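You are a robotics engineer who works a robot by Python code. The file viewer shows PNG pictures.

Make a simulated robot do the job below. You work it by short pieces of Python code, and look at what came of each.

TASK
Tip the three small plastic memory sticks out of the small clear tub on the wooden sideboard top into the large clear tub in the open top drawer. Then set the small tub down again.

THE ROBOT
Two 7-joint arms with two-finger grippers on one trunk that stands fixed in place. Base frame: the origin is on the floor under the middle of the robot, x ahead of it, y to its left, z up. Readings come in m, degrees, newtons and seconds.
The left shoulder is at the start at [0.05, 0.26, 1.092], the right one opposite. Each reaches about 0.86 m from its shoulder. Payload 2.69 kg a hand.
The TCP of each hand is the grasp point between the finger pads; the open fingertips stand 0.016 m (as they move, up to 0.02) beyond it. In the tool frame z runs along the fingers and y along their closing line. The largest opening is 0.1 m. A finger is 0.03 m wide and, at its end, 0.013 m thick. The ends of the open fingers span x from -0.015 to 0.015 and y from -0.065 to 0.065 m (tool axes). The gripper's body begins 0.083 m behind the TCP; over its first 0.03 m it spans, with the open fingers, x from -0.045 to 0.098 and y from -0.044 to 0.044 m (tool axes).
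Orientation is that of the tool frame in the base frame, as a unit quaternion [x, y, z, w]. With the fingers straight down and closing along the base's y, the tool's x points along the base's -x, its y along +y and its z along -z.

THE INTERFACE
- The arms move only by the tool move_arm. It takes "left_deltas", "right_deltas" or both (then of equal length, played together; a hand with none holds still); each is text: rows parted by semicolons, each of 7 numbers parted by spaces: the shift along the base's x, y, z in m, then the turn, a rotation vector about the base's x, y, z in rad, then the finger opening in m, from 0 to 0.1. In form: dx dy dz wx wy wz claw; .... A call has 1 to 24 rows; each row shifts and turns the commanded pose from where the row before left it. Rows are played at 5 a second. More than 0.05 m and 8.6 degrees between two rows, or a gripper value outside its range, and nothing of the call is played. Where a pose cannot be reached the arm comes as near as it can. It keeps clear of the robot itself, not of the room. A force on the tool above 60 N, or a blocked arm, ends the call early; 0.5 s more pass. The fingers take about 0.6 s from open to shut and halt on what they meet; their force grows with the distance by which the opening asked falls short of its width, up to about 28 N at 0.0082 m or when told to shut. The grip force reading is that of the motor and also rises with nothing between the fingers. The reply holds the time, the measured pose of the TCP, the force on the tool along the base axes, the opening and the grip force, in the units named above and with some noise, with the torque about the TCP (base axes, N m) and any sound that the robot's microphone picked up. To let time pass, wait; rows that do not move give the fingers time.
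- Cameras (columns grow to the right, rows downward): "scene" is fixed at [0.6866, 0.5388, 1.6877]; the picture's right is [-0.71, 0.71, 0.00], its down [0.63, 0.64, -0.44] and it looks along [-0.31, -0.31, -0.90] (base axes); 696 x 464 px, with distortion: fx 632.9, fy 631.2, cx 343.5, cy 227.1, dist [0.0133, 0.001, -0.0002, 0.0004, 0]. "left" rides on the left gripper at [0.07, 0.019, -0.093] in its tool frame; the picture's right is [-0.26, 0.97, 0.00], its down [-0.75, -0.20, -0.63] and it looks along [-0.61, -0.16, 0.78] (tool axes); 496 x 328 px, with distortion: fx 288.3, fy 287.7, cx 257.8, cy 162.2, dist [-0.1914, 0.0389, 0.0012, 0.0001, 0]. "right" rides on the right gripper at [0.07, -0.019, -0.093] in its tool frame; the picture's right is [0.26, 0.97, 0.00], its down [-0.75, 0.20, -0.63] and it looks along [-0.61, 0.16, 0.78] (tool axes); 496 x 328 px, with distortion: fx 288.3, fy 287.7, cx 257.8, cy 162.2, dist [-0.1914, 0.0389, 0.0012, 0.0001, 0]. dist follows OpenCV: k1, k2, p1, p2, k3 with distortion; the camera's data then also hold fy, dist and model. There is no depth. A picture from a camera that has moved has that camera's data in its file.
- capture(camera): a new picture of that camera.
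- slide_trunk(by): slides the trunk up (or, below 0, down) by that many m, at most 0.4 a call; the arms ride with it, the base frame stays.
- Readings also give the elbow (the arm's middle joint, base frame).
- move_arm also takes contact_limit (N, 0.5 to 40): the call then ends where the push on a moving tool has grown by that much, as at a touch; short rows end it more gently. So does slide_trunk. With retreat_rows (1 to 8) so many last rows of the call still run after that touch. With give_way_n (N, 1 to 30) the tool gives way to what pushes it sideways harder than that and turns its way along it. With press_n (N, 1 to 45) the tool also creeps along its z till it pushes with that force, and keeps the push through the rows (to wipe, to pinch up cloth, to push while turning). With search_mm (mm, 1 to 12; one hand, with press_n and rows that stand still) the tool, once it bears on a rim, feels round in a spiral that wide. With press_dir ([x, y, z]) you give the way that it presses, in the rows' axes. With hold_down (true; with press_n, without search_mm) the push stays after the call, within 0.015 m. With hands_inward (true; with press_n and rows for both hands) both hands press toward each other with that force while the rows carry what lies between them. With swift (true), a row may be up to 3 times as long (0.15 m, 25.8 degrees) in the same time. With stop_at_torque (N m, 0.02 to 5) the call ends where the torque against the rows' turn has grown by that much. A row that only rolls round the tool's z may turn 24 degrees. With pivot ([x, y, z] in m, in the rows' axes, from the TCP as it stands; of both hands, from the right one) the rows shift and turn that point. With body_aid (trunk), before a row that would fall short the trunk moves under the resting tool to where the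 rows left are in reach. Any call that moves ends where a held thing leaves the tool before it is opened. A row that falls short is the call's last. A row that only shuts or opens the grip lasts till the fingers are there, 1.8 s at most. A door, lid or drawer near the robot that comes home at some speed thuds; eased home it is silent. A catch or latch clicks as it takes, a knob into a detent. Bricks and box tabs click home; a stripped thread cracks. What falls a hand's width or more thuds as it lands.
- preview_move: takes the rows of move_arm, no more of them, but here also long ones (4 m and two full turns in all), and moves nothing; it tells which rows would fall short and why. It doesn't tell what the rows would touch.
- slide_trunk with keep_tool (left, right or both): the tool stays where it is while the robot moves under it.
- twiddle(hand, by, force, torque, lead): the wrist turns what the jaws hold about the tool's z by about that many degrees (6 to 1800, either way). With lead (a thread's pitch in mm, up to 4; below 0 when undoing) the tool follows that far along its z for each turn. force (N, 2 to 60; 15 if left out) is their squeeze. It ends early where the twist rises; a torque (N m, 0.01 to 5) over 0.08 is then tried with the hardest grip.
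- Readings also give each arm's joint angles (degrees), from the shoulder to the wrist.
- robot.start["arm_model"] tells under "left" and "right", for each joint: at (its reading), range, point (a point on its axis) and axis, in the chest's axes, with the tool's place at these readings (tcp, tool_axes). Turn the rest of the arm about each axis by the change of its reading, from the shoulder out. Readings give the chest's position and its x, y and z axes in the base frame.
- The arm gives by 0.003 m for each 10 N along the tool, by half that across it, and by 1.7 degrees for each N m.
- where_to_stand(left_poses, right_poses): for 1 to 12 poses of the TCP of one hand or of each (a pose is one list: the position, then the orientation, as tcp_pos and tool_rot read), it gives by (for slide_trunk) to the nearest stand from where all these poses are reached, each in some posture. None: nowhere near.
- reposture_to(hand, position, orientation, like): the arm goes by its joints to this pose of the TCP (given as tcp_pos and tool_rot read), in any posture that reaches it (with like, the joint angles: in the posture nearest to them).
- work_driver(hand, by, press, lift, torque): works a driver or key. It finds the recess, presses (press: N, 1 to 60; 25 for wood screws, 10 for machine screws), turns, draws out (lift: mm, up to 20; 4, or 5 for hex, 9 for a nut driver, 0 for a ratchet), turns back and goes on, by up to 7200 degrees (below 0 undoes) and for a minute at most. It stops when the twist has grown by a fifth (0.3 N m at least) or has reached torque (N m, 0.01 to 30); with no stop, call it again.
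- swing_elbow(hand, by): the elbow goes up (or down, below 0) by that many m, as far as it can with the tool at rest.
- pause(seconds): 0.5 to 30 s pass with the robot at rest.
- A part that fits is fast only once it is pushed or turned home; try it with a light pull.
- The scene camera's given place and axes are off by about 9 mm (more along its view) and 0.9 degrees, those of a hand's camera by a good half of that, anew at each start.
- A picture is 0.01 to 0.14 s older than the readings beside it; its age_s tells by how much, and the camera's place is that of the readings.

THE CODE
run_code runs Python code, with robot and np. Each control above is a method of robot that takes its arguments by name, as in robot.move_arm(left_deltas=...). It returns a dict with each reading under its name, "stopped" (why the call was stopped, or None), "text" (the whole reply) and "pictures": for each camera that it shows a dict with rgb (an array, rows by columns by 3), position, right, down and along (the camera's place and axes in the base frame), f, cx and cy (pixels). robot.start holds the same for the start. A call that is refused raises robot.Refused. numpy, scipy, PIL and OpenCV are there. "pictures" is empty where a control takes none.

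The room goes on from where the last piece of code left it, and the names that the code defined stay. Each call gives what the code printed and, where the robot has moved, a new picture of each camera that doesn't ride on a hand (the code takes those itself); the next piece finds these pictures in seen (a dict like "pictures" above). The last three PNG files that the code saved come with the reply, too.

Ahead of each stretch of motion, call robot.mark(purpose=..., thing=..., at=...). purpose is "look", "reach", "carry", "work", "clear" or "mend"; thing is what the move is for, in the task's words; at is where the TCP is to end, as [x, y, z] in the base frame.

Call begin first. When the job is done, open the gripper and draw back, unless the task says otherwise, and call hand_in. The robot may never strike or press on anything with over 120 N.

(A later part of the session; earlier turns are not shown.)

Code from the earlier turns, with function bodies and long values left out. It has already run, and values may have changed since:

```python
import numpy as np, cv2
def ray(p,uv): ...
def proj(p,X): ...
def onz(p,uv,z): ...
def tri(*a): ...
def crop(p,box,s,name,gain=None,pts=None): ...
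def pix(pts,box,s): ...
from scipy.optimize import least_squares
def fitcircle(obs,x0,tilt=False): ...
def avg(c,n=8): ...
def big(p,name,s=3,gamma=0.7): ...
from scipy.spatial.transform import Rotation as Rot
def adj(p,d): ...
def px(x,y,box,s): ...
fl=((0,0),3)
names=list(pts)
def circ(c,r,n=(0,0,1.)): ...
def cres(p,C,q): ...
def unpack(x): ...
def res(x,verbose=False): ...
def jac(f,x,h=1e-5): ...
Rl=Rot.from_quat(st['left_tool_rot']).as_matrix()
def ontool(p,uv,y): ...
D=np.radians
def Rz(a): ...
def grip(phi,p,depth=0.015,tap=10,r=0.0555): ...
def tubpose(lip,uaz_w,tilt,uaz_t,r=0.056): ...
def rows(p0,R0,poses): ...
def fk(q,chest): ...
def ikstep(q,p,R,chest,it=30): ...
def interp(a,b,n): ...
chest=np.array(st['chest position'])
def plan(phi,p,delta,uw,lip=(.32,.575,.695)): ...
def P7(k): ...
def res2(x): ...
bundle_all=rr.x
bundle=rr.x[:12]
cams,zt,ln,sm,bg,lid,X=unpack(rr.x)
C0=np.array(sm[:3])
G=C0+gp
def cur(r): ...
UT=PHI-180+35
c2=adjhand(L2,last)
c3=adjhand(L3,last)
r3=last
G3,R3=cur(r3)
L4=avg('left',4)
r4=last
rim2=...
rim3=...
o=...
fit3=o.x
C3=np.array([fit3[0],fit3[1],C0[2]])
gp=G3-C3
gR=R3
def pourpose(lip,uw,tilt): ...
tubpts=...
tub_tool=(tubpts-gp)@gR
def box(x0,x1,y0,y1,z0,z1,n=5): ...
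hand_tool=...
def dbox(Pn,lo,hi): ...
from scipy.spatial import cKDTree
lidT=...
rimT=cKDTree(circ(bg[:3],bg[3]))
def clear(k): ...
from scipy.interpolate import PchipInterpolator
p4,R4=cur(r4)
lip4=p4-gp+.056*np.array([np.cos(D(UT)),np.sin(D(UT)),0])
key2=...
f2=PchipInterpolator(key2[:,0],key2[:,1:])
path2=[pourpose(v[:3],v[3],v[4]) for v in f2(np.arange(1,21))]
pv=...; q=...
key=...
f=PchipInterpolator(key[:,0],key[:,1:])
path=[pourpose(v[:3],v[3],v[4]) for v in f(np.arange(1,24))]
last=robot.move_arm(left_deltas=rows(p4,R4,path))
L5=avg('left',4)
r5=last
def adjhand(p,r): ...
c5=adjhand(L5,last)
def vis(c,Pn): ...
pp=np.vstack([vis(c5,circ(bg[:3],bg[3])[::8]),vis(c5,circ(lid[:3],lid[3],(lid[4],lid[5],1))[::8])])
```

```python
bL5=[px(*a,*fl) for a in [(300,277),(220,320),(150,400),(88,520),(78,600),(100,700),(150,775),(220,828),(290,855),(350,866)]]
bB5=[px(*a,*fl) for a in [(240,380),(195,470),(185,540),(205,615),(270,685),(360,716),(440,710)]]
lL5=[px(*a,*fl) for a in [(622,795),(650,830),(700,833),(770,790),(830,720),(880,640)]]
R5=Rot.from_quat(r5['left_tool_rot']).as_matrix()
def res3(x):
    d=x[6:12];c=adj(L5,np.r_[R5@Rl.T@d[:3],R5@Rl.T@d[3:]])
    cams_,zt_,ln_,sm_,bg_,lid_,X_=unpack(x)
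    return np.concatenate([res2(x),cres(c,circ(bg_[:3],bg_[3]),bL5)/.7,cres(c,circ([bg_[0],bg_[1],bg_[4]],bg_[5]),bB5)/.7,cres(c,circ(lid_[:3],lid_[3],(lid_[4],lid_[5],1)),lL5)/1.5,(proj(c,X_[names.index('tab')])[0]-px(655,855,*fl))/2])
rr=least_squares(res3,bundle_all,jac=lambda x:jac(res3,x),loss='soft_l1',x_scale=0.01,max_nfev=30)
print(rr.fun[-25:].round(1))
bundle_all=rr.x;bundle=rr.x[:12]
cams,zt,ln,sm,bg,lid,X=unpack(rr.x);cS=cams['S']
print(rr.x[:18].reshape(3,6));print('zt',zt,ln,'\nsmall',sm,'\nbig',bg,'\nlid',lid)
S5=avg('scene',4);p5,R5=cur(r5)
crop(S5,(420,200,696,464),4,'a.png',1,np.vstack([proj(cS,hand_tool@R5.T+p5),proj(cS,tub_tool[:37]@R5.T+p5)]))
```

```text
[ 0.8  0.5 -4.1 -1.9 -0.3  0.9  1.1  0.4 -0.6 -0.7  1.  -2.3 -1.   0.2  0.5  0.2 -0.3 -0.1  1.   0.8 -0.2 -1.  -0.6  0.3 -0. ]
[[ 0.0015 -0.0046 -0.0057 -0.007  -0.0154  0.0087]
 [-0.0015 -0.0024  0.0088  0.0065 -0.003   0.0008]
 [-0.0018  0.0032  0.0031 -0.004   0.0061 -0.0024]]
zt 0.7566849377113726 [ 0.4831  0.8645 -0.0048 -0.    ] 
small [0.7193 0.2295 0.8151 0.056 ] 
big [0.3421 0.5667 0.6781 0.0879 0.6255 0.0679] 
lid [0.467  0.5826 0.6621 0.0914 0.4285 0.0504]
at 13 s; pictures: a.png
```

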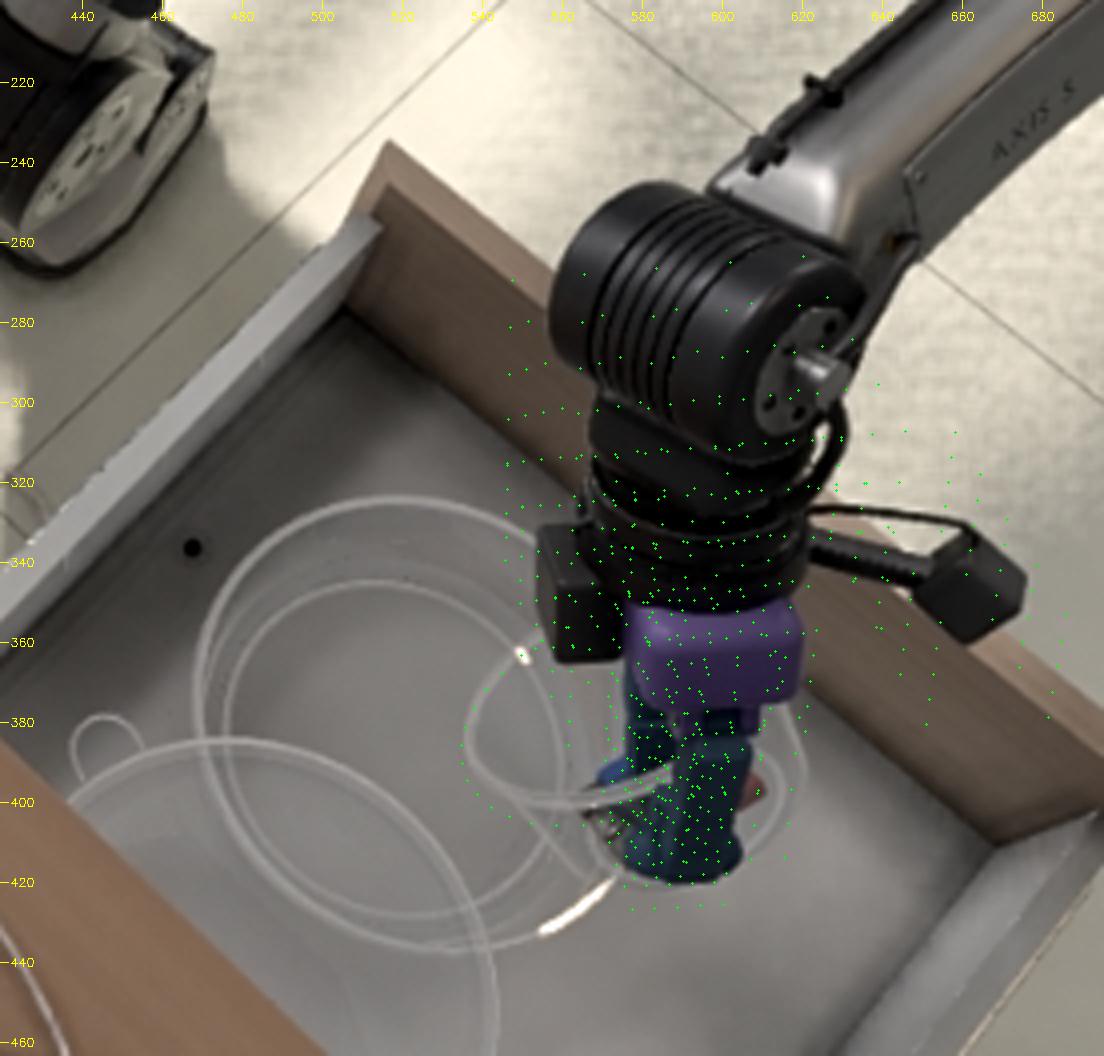

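```python
key2=np.array([[0,.316,.58,.716,-95,54],[5,.319,.583,.70,-98,76],[11,.32,.585,.693,-99,95],[19,.32,.585,.703,-99,115]])
f2=PchipInterpolator(key2[:,0],key2[:,1:])
path2=[pourpose(v[:3],v[3],v[4]) for v in f2(np.arange(1,20))]
lidT=cKDTree(np.vstack([circ(lid[:3]+np.array([0,0,.003]),r_,(lid[4],lid[5],1))[::4] for r_ in np.linspace(.01,lid[3]+.002,12)]));rimT=cKDTree(circ(bg[:3],bg[3]))
cl=np.min([clear(k) for k in path2],0);print(cl)
rw=rows(p5,R5,path2+[path2[-1]]*2)
pv=robot.preview_move(left_deltas=rw)['text'];print(pv)
if pv.startswith('every') and cl.min()>.015:
    robot.mark(purpose='work',thing='three memory sticks into the large clear tub',at=[float(v) for v in path2[-1][0]])
    last=robot.move_arm(left_deltas=rw,contact_limit=8);print(last['text'],path2[-1][0])
    L6=avg('left',3);crop(L6,(0,0,496,328),3,'a.png',1)
    crop(avg('scene',3),(420,200,696,464),4,'b.png',1)
```

```text
[0.1008 0.1273 0.0647 0.0189 0.0201 0.1064 0.0269 0.0417 0.0644 0.0524]
every row is in reach
time_s: 17.2
left_tcp_pos: [0.342, 0.5521, 0.7945]
left_tool_rot: [0.348, 0.599, 0.717, -0.079]
left_force: [0.2, -0.3, -0.9]
left_mean force: [0.14, 0.25, -0.21]
left_wrist_torque: [0.02, -0.01, -0.02]
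left_width: 0.0038
left_grasp_force: 25.7
left_joint angles: [-17.3, 56.1, -24.5, 114.4, -49.0, -102.1, -17.6]
left_elbow: [0.0107, 0.5287, 0.9066]
right_tcp_pos: [0.4439, 0.0218, 1.0836]
right_tool_rot: [0.001, 1.0, 0.0, 0.0]
right_force: [-0.5, -0.7, 0.3]
right_mean force: [0.6, -0.07, 0.27]
right_wrist_torque: [0.0, -0.01, 0.04]
right_width: 0.0998
right_grasp_force: 0.0
right_joint angles: [117.0, 7.0, -90.9, 80.5, -63.9, 96.6, -105.1]
right_elbow: [0.3433, -0.2806, 1.2439]
left joints allow a turn about the tool's z of: [170.0, -210.0]
trunk travel left (down, up): [-0.15, 0.173]
chest position: [-0.0, -0.0005, 1.0942]
chest axes: [[1.0, 0.0, 0.0], [0.0, 1.0, 0.0], [0.0, 0.0, 1.0]]
heard: thud [0.3413 0.5534 0.7956]
at 17 s; pictures: scene, a.png, b.png
```

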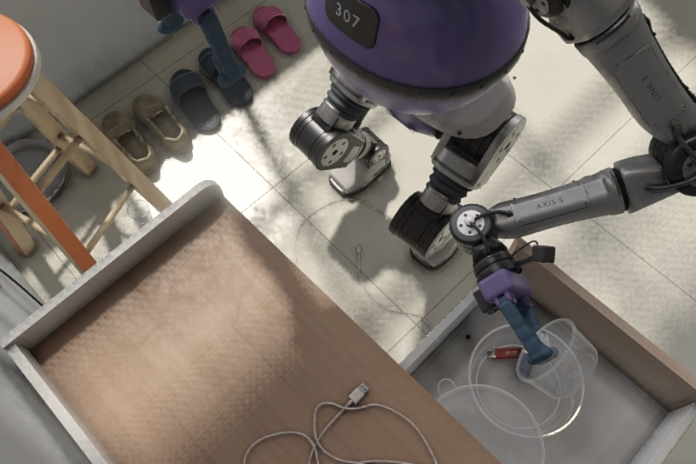

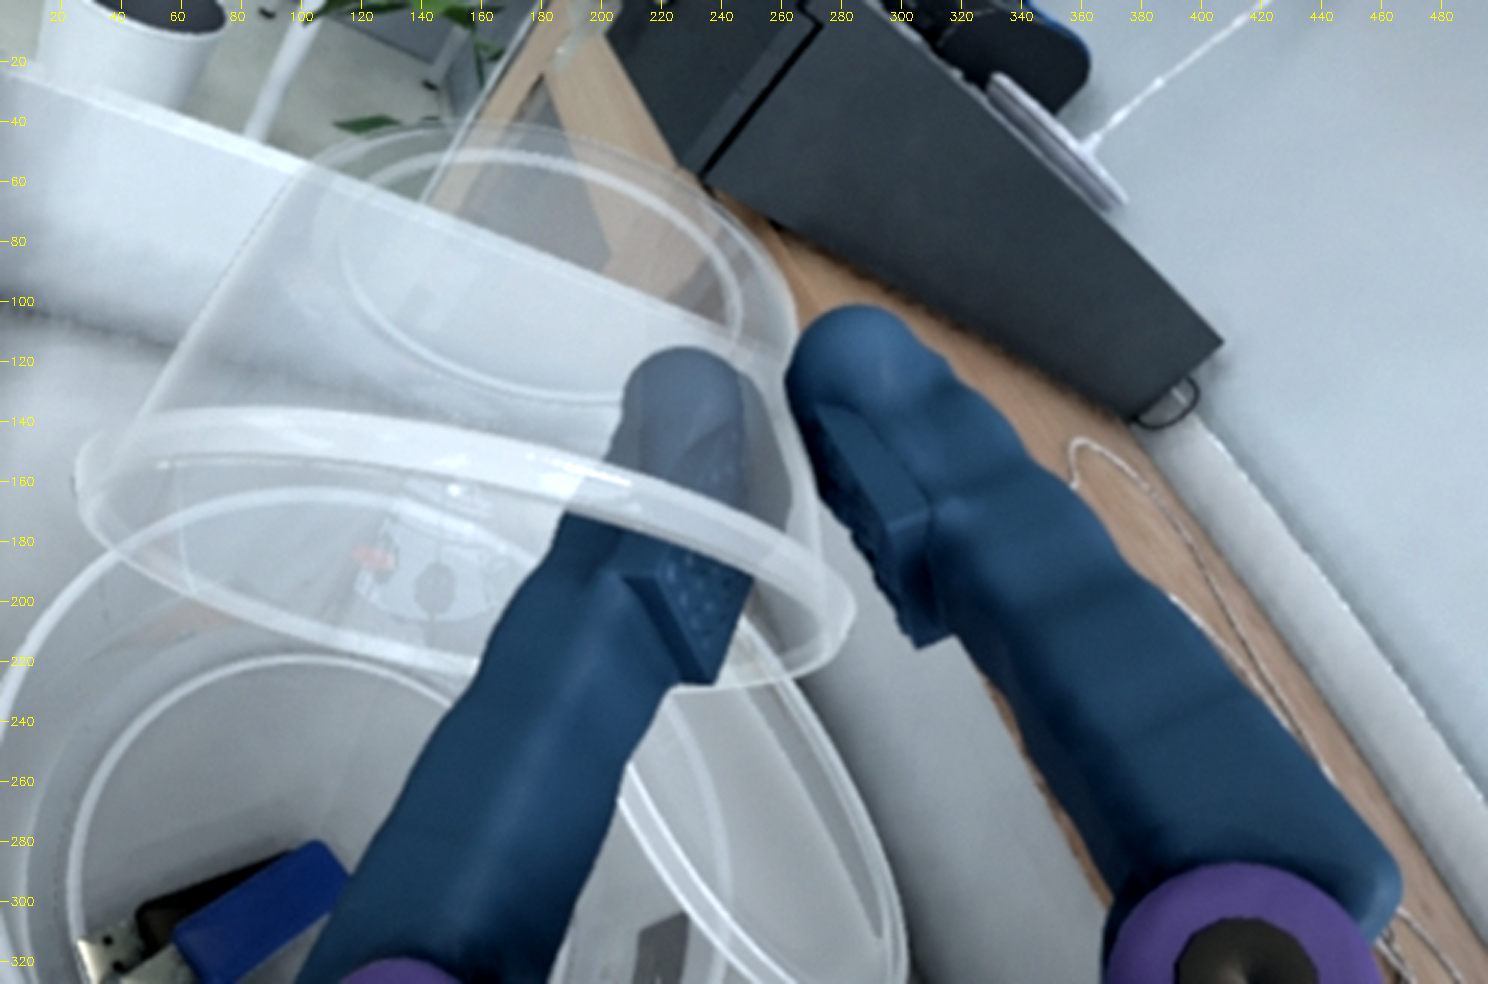

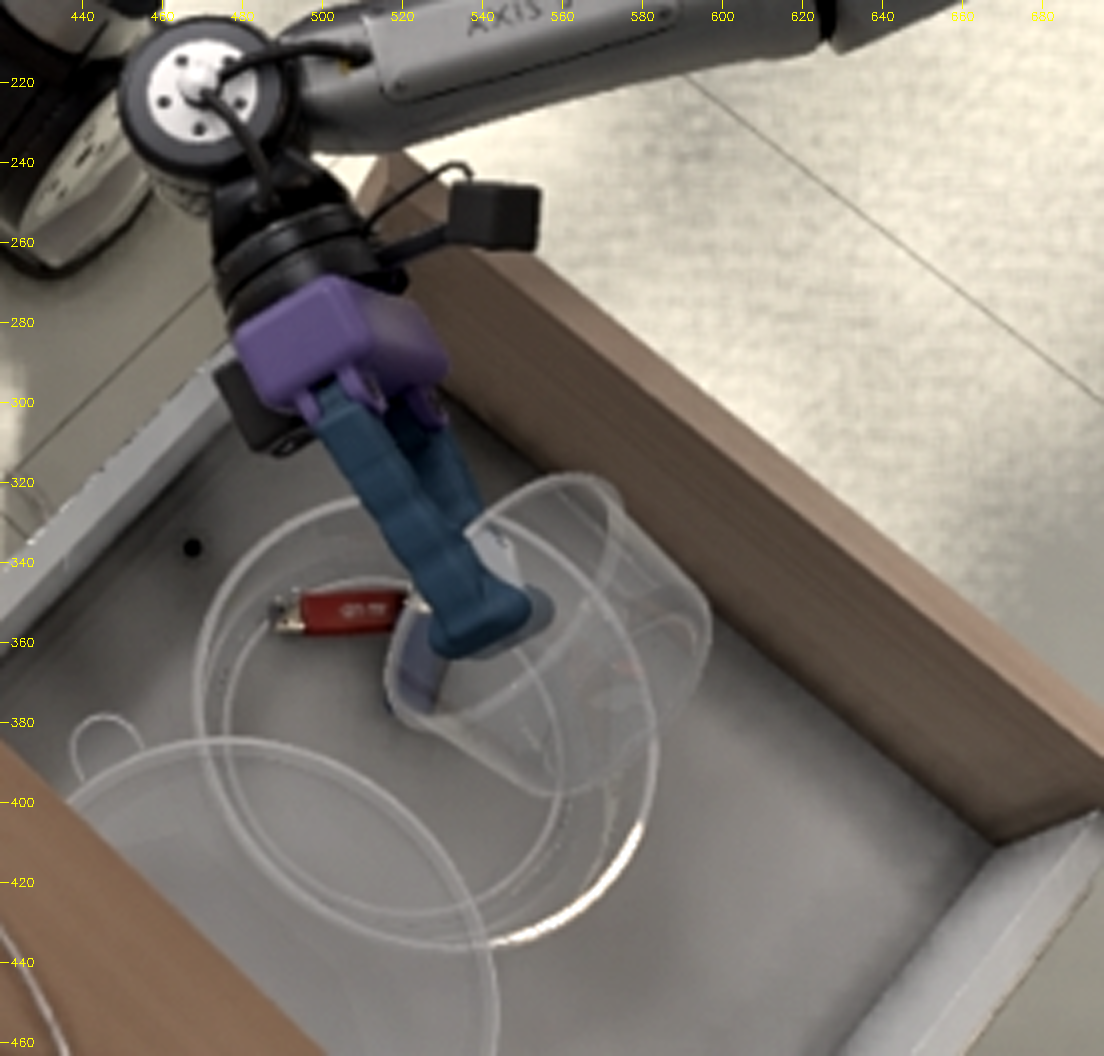

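```python
p6,R6=cur(last)
goal=G3+np.array([0.001,-.005,0])
lipg=goal-gp+.056*np.array([np.cos(D(UT)),np.sin(D(UT)),0])
key3=np.array([[0,.32,.585,.703,-99,115],[2,.32,.582,.712,-98,105],[6,.328,.565,.755,-92,76],[10,.36,.525,.81,-82,47],[14,.46,.43,.855,-69,20],[18,.61,.30,.865,-58,4],[21,lipg[0]-.04,lipg[1]+.026,lipg[2]+.042,UT-.5,.3],[23,lipg[0]-.004,lipg[1]+.002,lipg[2]+.021,UT,0],[24,lipg[0],lipg[1],lipg[2]+.012,UT,0]])
f3=PchipInterpolator(key3[:,0],key3[:,1:])
path3=[pourpose(v[:3],v[3],v[4]) for v in f3(np.arange(1,25))]
q=np.array(last['left_joint angles']);pv=(p6,R6);mx=[]
for k in path3:
    q,e=ikstep(q,k[0],k[1],chest);mx.append((np.linalg.norm(k[0]-pv[0]),np.degrees(Rot.from_matrix(k[1]@pv[1].T).magnitude())));print(k[0].round(3),np.round(mx[-1],3),(clear(k)*1000).round(),q.round());pv=k
rw=rows(p6,R6,path3)
pvw=robot.preview_move(left_deltas=rw)['text'];print(pvw,np.max(mx,0))
if pvw.startswith('every') and np.max(mx,0)[0]<.05 and np.max(mx,0)[1]<8.6 and np.min([clear(k) for k in path3[:-1]])>.015:
    robot.mark(purpose='carry',thing='small clear tub',at=[float(v) for v in goal])
    last=robot.move_arm(left_deltas=rw);print(last['text'],path3[-1][0])
    L7=avg('left',3);crop(L7,(0,0,496,328),3,'a.png',1)
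    crop(avg('scene',3),(420,280,640,464),5,'b.png',1)
```

```text
[0.343 0.56  0.801] [0.01  4.647] [105. 132.  66.  28.  46. 123.  43.  60.  79.  64.] [ -19.   58.  -21.  118.  -42. -101.  -18.]
[0.344 0.567 0.808] [0.01  5.425] [104. 136.  69.  32.  51. 124.  62.  80.  84.  79.] [ -21.   60.  -16.  121.  -35. -100.  -18.]
[0.346 0.576 0.817] [0.012 6.509] [104. 139.  73.  38.  59. 126.  86. 101.  90.  98.] [-24.  63.  -9. 124. -25. -99. -18.]
[0.349 0.585 0.827] [0.014 7.479] [104. 140.  79.  44.  68. 129. 111. 119.  98. 119.] [-27.  65.  -0. 125. -13. -97. -18.]
[0.353 0.593 0.836] [0.013 7.893] [104. 139.  87.  53.  73. 131. 134. 132. 106. 136.] [-29.  66.   9. 126.  -1. -95. -20.]
[0.355 0.601 0.845] [0.011 7.748] [105. 138.  95.  62.  80. 134. 157. 144. 114. 143.] [-29.  65.  17. 125.   9. -95. -23.]
[0.358 0.606 0.852] [0.01  7.591] [106. 137. 105.  69.  89. 136. 172. 157. 121. 150.] [-27.  64.  22. 124.  19. -96. -26.]
[0.363 0.608 0.86 ] [0.009 7.725] [106. 137. 114.  73. 101. 137. 185. 171. 129. 157.] [-23.  64.  25. 121.  27. -97. -28.]
[0.369 0.608 0.866] [0.009 7.742] [106. 138. 123.  77. 113. 137. 196. 185. 135. 164.] [ -18.   64.   26.  118.   35. -100.  -28.]
[0.375 0.603 0.871] [0.009 7.636] [102. 139. 133.  81. 119. 135. 204. 197. 141. 170.] [ -13.   64.   26.  115.   42. -101.  -27.]
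[0.387 0.593 0.874] [0.015 7.832] [ 93. 138. 147.  87. 120. 131. 204. 208. 146. 173.] [  -8.   64.   23.  111.   48. -103.  -23.]
[0.404 0.576 0.876] [0.025 8.013] [ 81. 128. 167.  97. 120. 123. 195. 220. 148. 176.] [   0.   63.   18.  108.   53. -104.  -18.]
[0.426 0.553 0.877] [0.032 7.586] [ 69. 116. 191. 110. 125. 116. 184. 228. 152. 174.] [   8.   62.   12.  105.   57. -104.  -13.]
[0.45  0.528 0.875] [0.035 6.554] [ 61. 108. 215. 126. 137. 109. 168. 236. 158. 173.] [  15.   59.    7.  103.   58. -103.   -7.]
[0.478 0.498 0.87 ] [0.041 5.832] [ 58. 106. 243. 137. 150.  99. 153. 247. 165. 177.] [  21.   55.    2.  101.   57. -103.   -2.]
[0.511 0.465 0.866] [0.047 5.499] [ 59. 112. 276. 150. 167.  93. 143. 264. 174. 189.] [  27.   49.   -3.   99.   55. -101.    3.]
[0.547 0.429 0.861] [0.05  4.691] [ 59. 117. 312. 171. 197.  87. 142. 287. 186. 214.] [ 33.  44.  -7.  95.  51. -99.   7.]
[0.581 0.396 0.858] [0.048 3.424] [ 59. 129. 349. 198. 233.  83. 152. 309. 207. 227.] [ 37.  38. -11.  91.  48. -97.  11.]
[0.616 0.362 0.852] [0.049 2.583] [ 56. 155. 388. 229. 273.  77. 171. 333. 224. 241.] [ 42.  33. -15.  85.  44. -94.  14.]
[0.65  0.329 0.844] [0.048 2.111] [ 50. 187. 428. 262. 313.  68. 178. 358. 238. 262.] [ 46.  28. -19.  78.  40. -91.  15.]
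[0.678 0.305 0.836] [0.038 1.137] [ 42. 216. 458. 289. 345.  60. 182. 380. 252. 282.] [ 50.  23. -21.  71.  37. -87.  16.]
[0.7   0.289 0.826] [0.029 0.412] [ 32. 236. 480. 307. 367.  49. 187. 396. 261. 296.] [ 53.  20. -23.  64.  35. -83.  15.]
[0.713 0.281 0.814] [0.02  0.171] [ 21. 248. 493. 317. 380.  38. 188. 405. 264. 303.] [ 54.  18. -23.  59.  35. -80.  14.]
[0.717 0.279 0.805] [0.01 0.  ] [ 12. 250. 496. 317. 382.  29. 184. 406. 261. 302.] [ 55.  17. -24.  56.  34. -79.  14.]
every row is in reach [0.0501 8.0125]
at 17 s; pictures: scene
```

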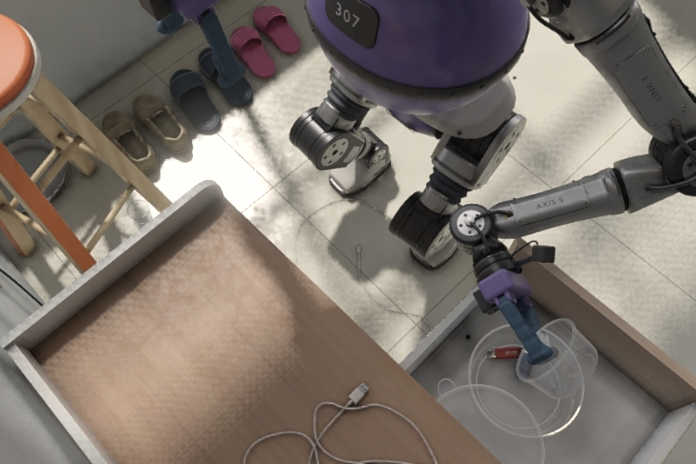

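```python
key3[3,1:3]=[.365,.52];key3[4,1:3]=[.472,.42];key3[5,1:3]=[.607,.302]
f3=PchipInterpolator(key3[:,0],key3[:,1:])
path3=[pourpose(v[:3],v[3],v[4]) for v in f3(np.arange(1,25))]
al=[(p6,R6)]+path3
mx=np.array([(np.linalg.norm(k[0]-j[0]),np.degrees(Rot.from_matrix(k[1]@j[1].T).magnitude())) for j,k in zip(al,al[1:])])
rw=rows(p6,R6,path3)
pvw=robot.preview_move(left_deltas=rw)['text'];print(pvw,mx.max(0),np.min([clear(k) for k in path3[:-1]],0))
if pvw.startswith('every') and mx.max(0)[0]<.05 and mx.max(0)[1]<8.6 and np.min([clear(k) for k in path3[:-1]])>.015:
    robot.mark(purpose='carry',thing='small clear tub',at=[float(v) for v in goal])
    last=robot.move_arm(left_deltas=rw);print(last['text'],path3[-1][0])
    L7=avg('left',3);crop(L7,(0,0,496,328),3,'a.png',1)
    crop(avg('scene',3),(420,280,640,464),5,'b.png',1)
```

```text
every row is in reach [0.0502 8.0125] [0.021  0.1063 0.0663 0.0284 0.046  0.0382 0.0432 0.0595 0.0794 0.0644]
at 17 s; pictures: scene
```

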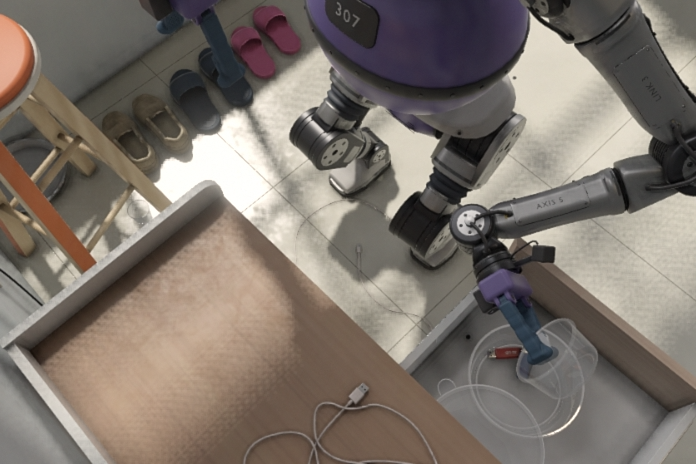

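```python
key3[4,1:3]=[.472,.42];key3[5,1:3]=[.613,.297]
f3=PchipInterpolator(key3[:,0],key3[:,1:])
path3=[pourpose(v[:3],v[3],v[4]) for v in f3(np.arange(1,25))]
al=[(p6,R6)]+path3
mx=np.array([(np.linalg.norm(k[0]-j[0]),np.degrees(Rot.from_matrix(k[1]@j[1].T).magnitude())) for j,k in zip(al,al[1:])]);print(mx[:,0].round(3))
rw=rows(p6,R6,path3)
pvw=robot.preview_move(left_deltas=rw)['text'];print(pvw,mx.max(0),np.min([clear(k) for k in path3[:-1]],0))
if pvw.startswith('every') and mx.max(0)[0]<.05 and mx.max(0)[1]<8.6 and np.min([clear(k) for k in path3[:-1]])>.015:
    robot.mark(purpose='carry',thing='small clear tub',at=[float(v) for v in goal])
    last=robot.move_arm(left_deltas=rw);print(last['text'],path3[-1][0])
    L7=avg('left',3);crop(L7,(0,0,496,328),3,'a.png',1)
    crop(avg('scene',3),(420,280,640,464),5,'b.png',1)
```

```text
[0.01  0.01  0.012 0.014 0.013 0.011 0.01  0.01  0.01  0.011 0.018 0.028 0.034 0.036 0.04  0.044 0.046 0.045 0.047 0.047 0.037 0.029 0.02  0.01 ]
every row is in reach [0.0469 8.0125] [0.021  0.1063 0.0663 0.0284 0.046  0.0382 0.0432 0.0595 0.0794 0.0644]
time_s: 22.4
left_tcp_pos: [0.7157, 0.2801, 0.8068]
left_tool_rot: [-0.036, 0.972, -0.084, 0.215]
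left_force: [-0.6, 0.3, -1.3]
left_wrist_torque: [0.06, -0.02, 0.01]
left_width: 0.0038
left_grasp_force: 25.5
left_joint angles: [55.0, 19.2, -27.4, 57.2, 37.9, -77.7, 15.5]
left_elbow: [0.3209, 0.3596, 0.9269]
right_tcp_pos: [0.444, 0.0218, 1.0836]
right_tool_rot: [0.001, 1.0, 0.0, 0.0]
right_force: [-0.2, 0.2, 0.5]
right_wrist_torque: [0.0, -0.01, 0.01]
right_width: 0.0998
right_grasp_force: 0.0
right_joint angles: [117.0, 7.0, -90.9, 80.6, -63.9, 96.6, -105.1]
right_elbow: [0.3433, -0.2806, 1.2439]
left joints allow a turn about the tool's z of: [200.0, -190.0]
trunk travel left (down, up): [-0.15, 0.173]
chest position: [0.0001, -0.0005, 1.0943]
chest axes: [[1.0, 0.0, -0.0001], [0.0, 1.0, 0.0], [0.0001, 0.0, 1.0]] [0.7172 0.2786 0.8053]
at 22 s; pictures: scene, a.png, b.png
```

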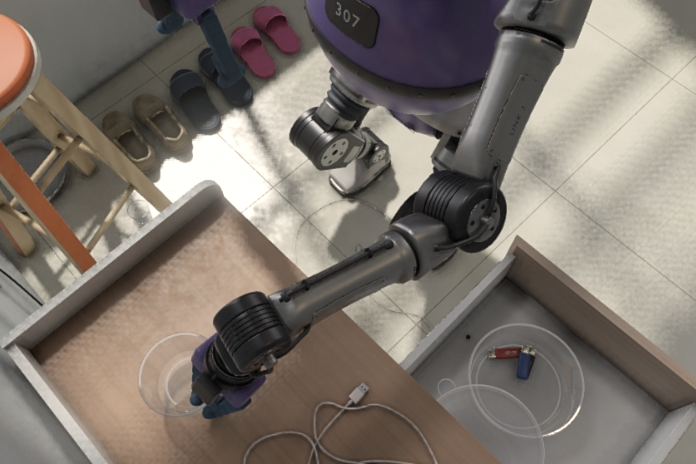

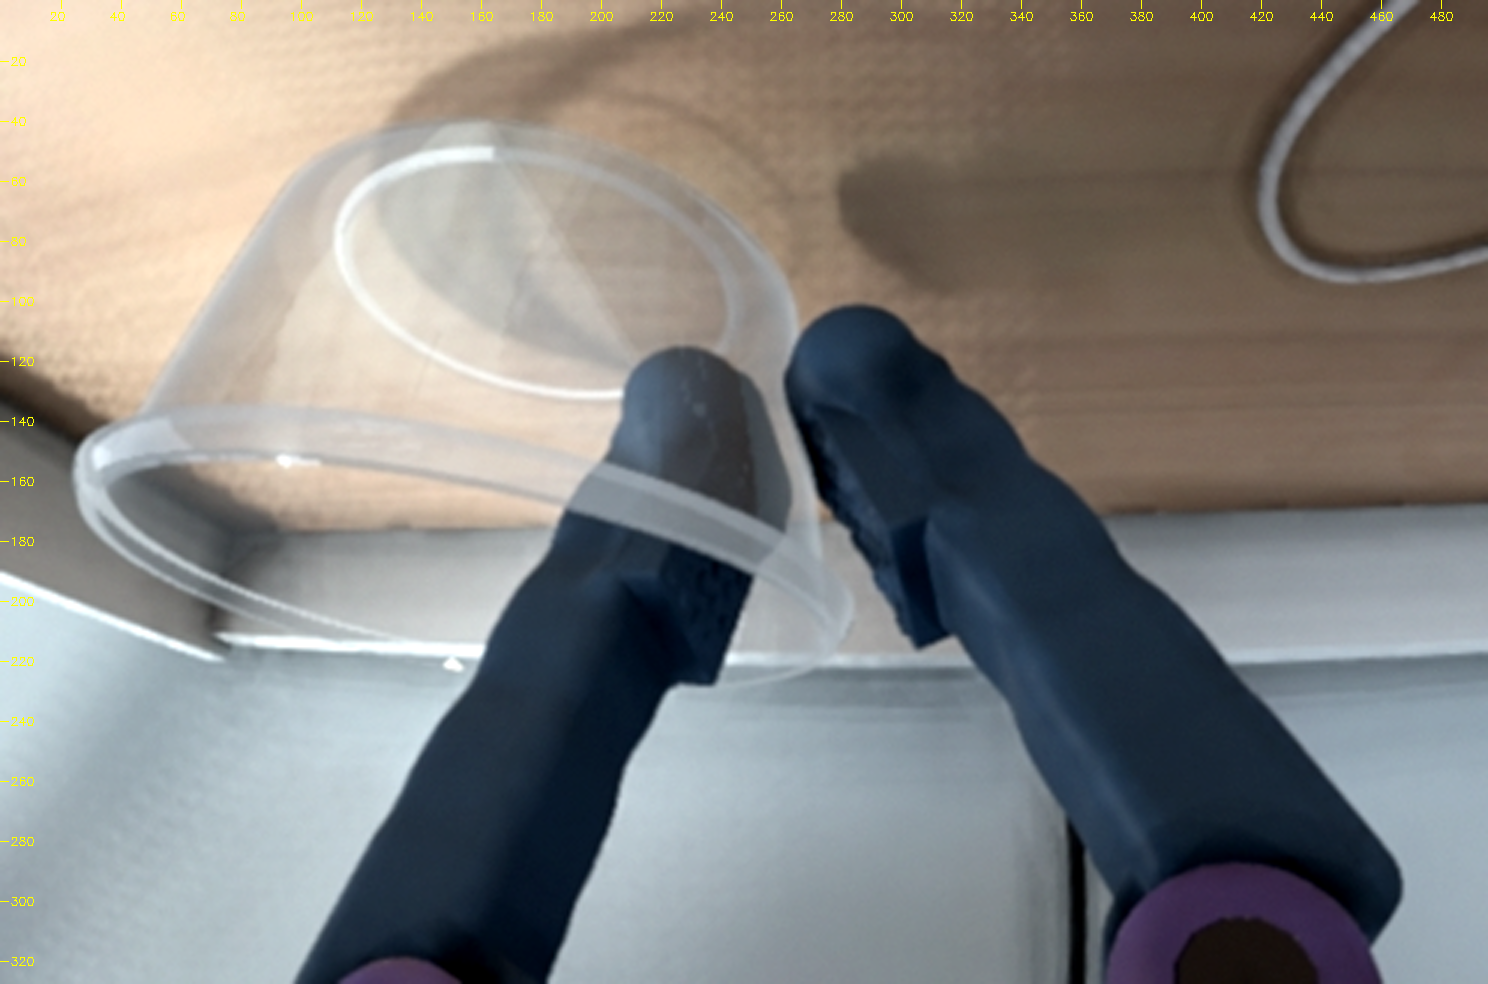

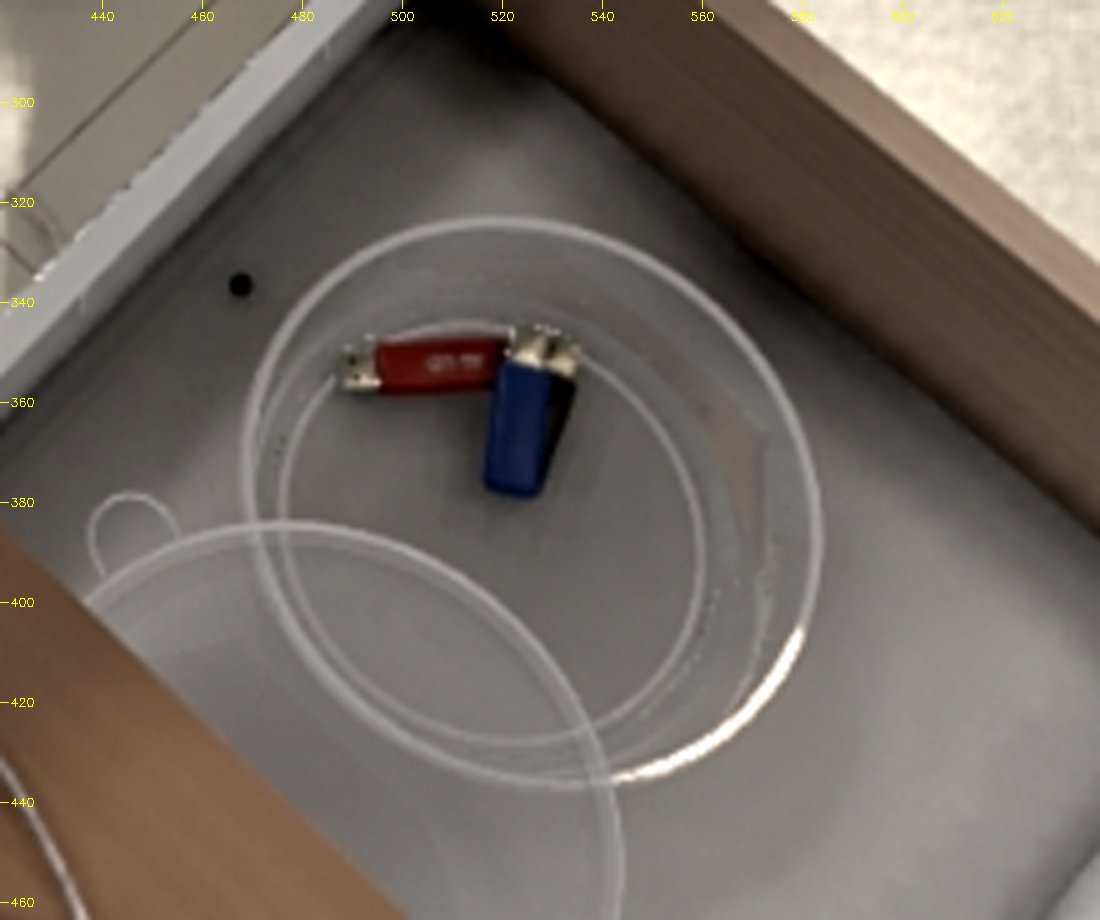

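```python
robot.mark(purpose='carry',thing='small clear tub',at=[float(v) for v in goal])
last=robot.move_arm(left_deltas='0 0 -0.005 0 0 0 0; 0 0 -0.004 0 0 0 0; 0 0 -0.0025 0 0 0 0; 0 0 -0.0015 0 0 0 0; 0 0 -0.001 0 0 0 0',contact_limit=2.5);print(last['stopped'],last['text'][:330])
print([robot.capture(camera='left').get('left_force') for i in range(4)])
crop(avg('left',3),(0,0,496,328),3,'a.png',1)
```

```text
None time_s: 23.7
left_tcp_pos: [0.716, 0.2807, 0.7934]
left_tool_rot: [-0.036, 0.972, -0.085, 0.214]
left_force: [0.0, 0.3, 0.5]
left_wrist_torque: [-0.05, -0.04, -0.01]
left_width: 0.0038
left_grasp_force: 25.6
left_joint angles: [54.1, 19.0, -27.4, 56.2, 37.8, -76.0, 14.9]
left_elbow: [0.3171, 0.3561, 0.9229]
right_tcp_pos: [0.443
[None, None, None, None]
at 24 s; pictures: scene, a.png
```

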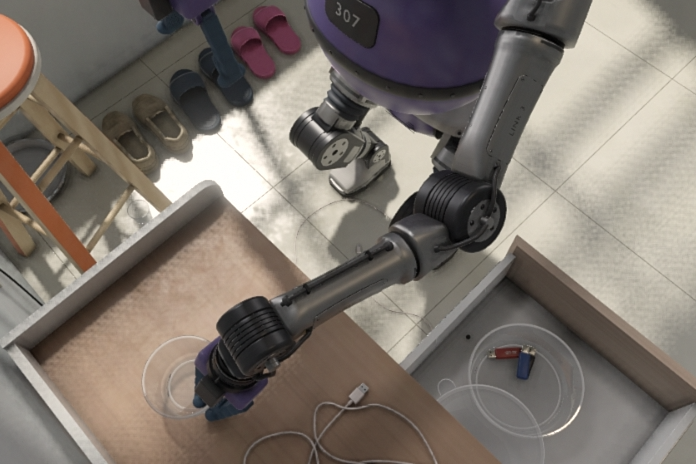

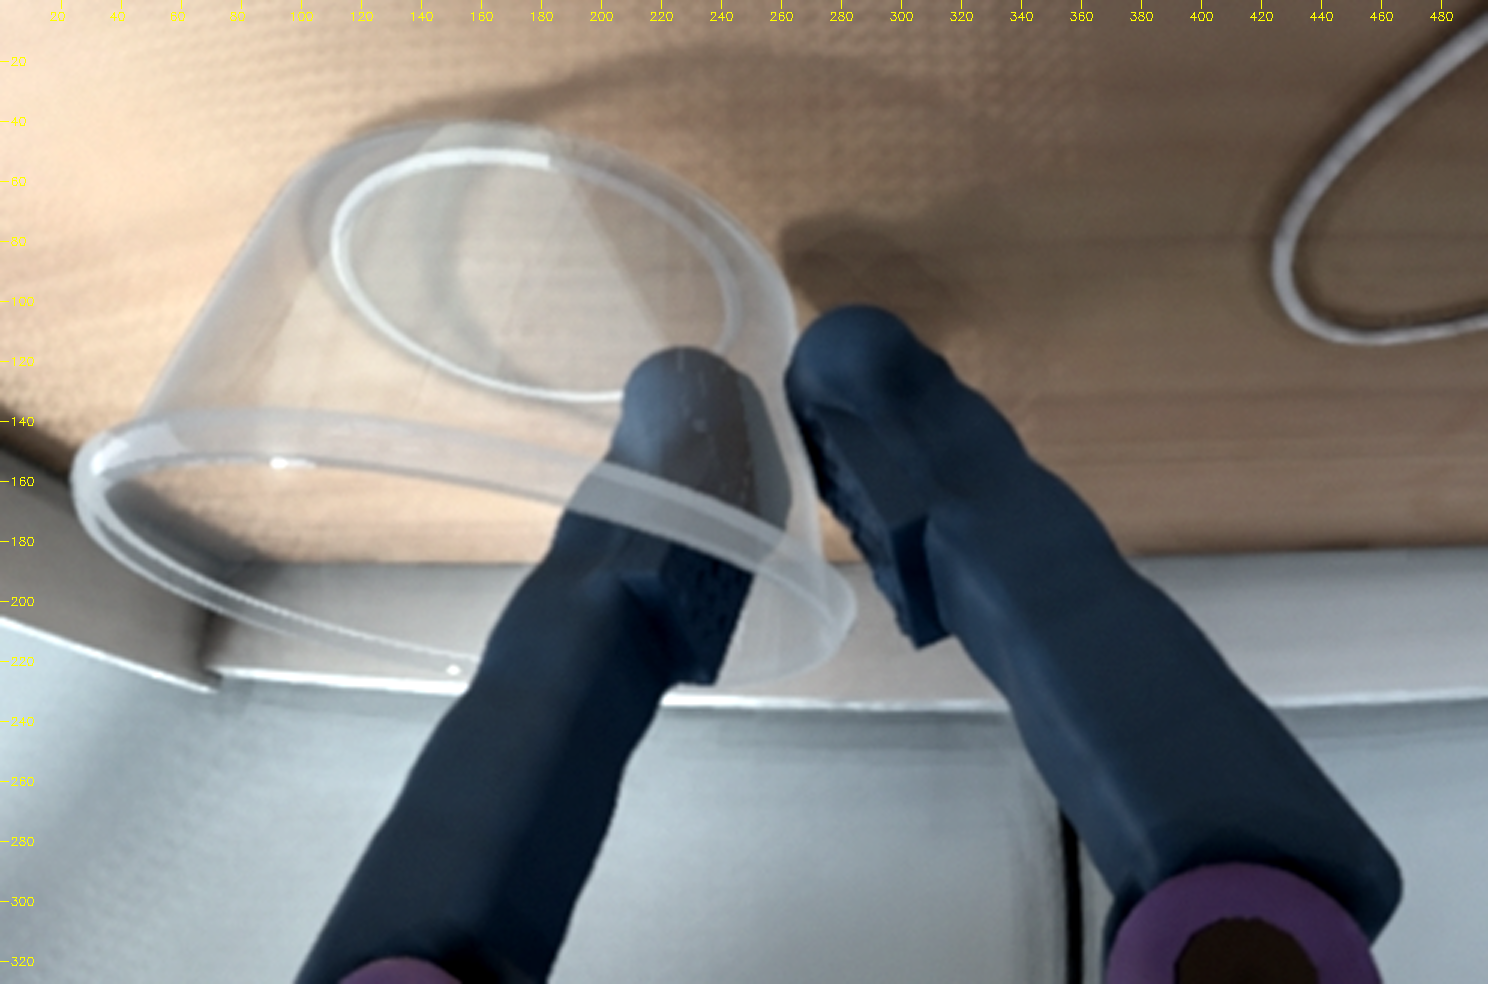

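```python
p,R=cur(last);b=-R[:,2]
poses=[(p,R,.02),(p,R,.04),(p,R,.04),(p+.008*b+[0,0,.004],R,.04),(p+.025*b+[0,0,.008],R,.04),(p+.055*b+[0,0,.01],R,.04),(p+.09*b+[-.005,.003,.01],R,.06),(p+.12*b+[-.02,.012,.01],R,.085),(p+.14*b+[-.04,.024,.01],R,.1),(p+.15*b+[-.055,.032,.01],R,.1),(p+.153*b+[-.06,.035,.01],R,.1)]
rw=rows(p,R,poses);print(robot.preview_move(left_deltas=rw)['text'])
robot.mark(purpose='clear',thing='small clear tub',at=[float(v) for v in poses[-1][0]])
last=robot.move_arm(left_deltas=rw);print(last['stopped'],last['text'])
Sf=avg('scene',4)
crop(Sf,(125,320,245,435),6,'a.png',1,proj(cS,circ(sm[:3],sm[3]))[::12]);crop(Sf,(420,280,640,464),4,'b.png',1)
```

```text
every row is in reach
None time_s: 26.8
left_tcp_pos: [0.5887, 0.34, 0.9393]
left_tool_rot: [-0.038, 0.972, -0.084, 0.214]
left_force: [0.5, 0.0, -0.4]
left_wrist_torque: [0.0, 0.0, -0.03]
left_width: 0.1
left_grasp_force: 0.2
left_joint angles: [47.2, 35.4, -15.6, 95.6, 48.5, -104.0, 25.2]
left_elbow: [0.2615, 0.4457, 0.9204]
right_tcp_pos: [0.4439, 0.0219, 1.0836]
right_tool_rot: [0.001, 1.0, 0.0, 0.0]
right_force: [0.2, -0.5, -0.1]
right_wrist_torque: [-0.02, 0.0, 0.0]
right_width: 0.0998
right_grasp_force: 0.0
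right_joint angles: [116.9, 7.1, -90.9, 80.5, -63.9, 96.6, -105.1]
right_elbow: [0.3433, -0.2806, 1.2439]
left joints allow a turn about the tool's z of: [210.0, -160.0]
trunk travel left (down, up): [-0.15, 0.173]
chest position: [-0.0, -0.0004, 1.0943]
chest axes: [[1.0, 0.0, 0.0], [0.0, 1.0, -0.0001], [0.0, 0.0001, 1.0]]
at 27 s; pictures: scene, a.png, b.png
```

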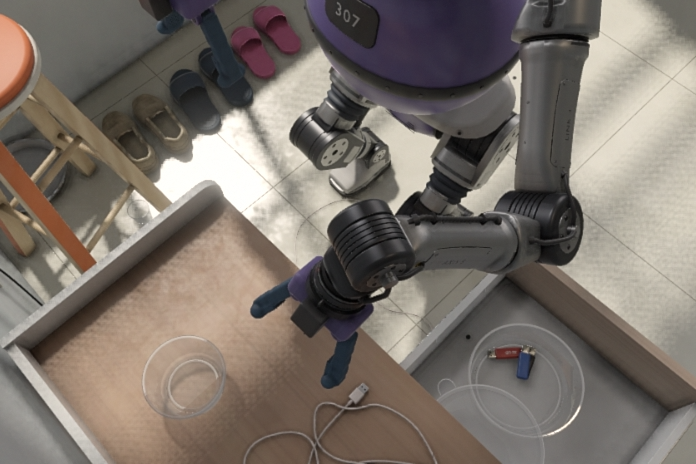

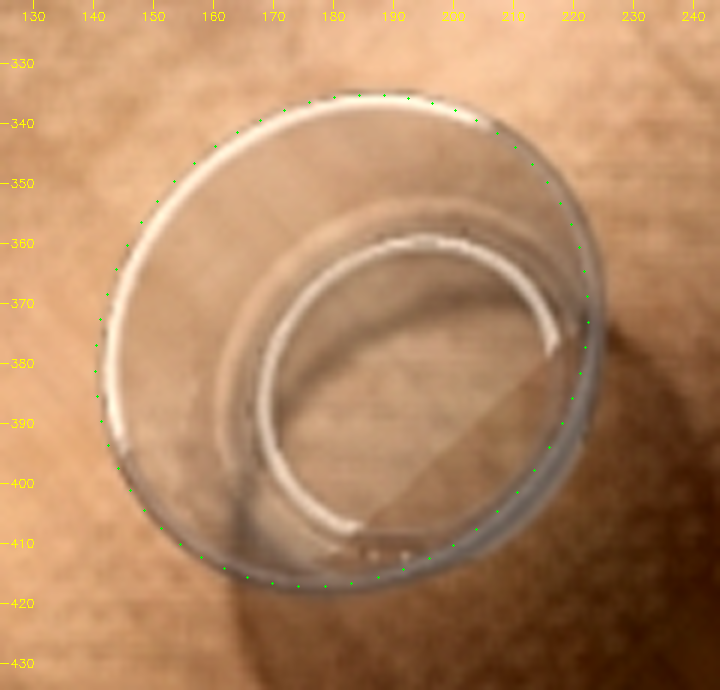

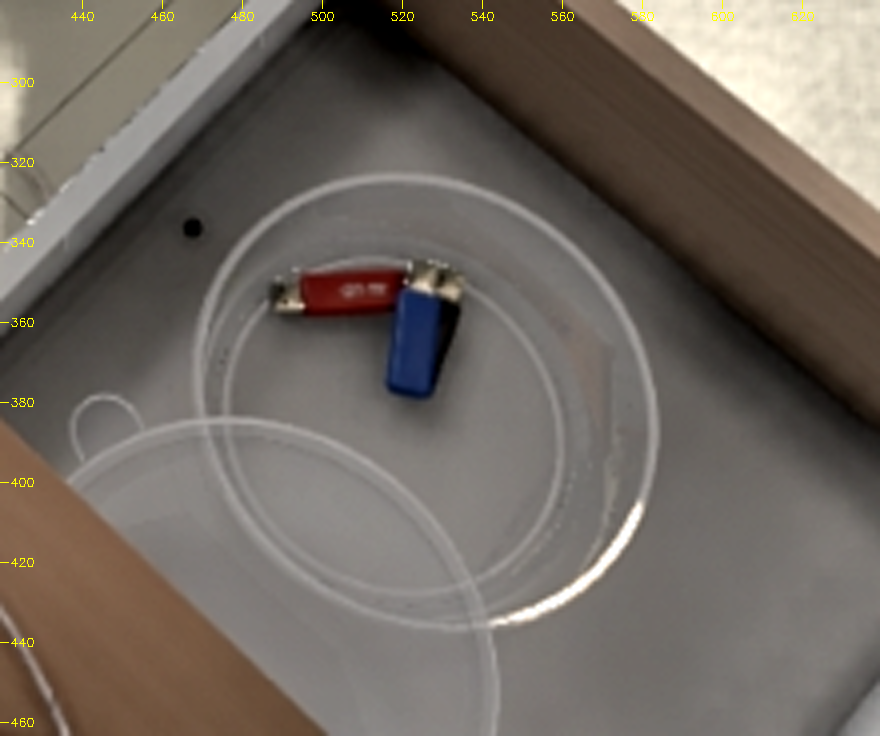

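Request:
hand_in()

```text
Handed in.
```

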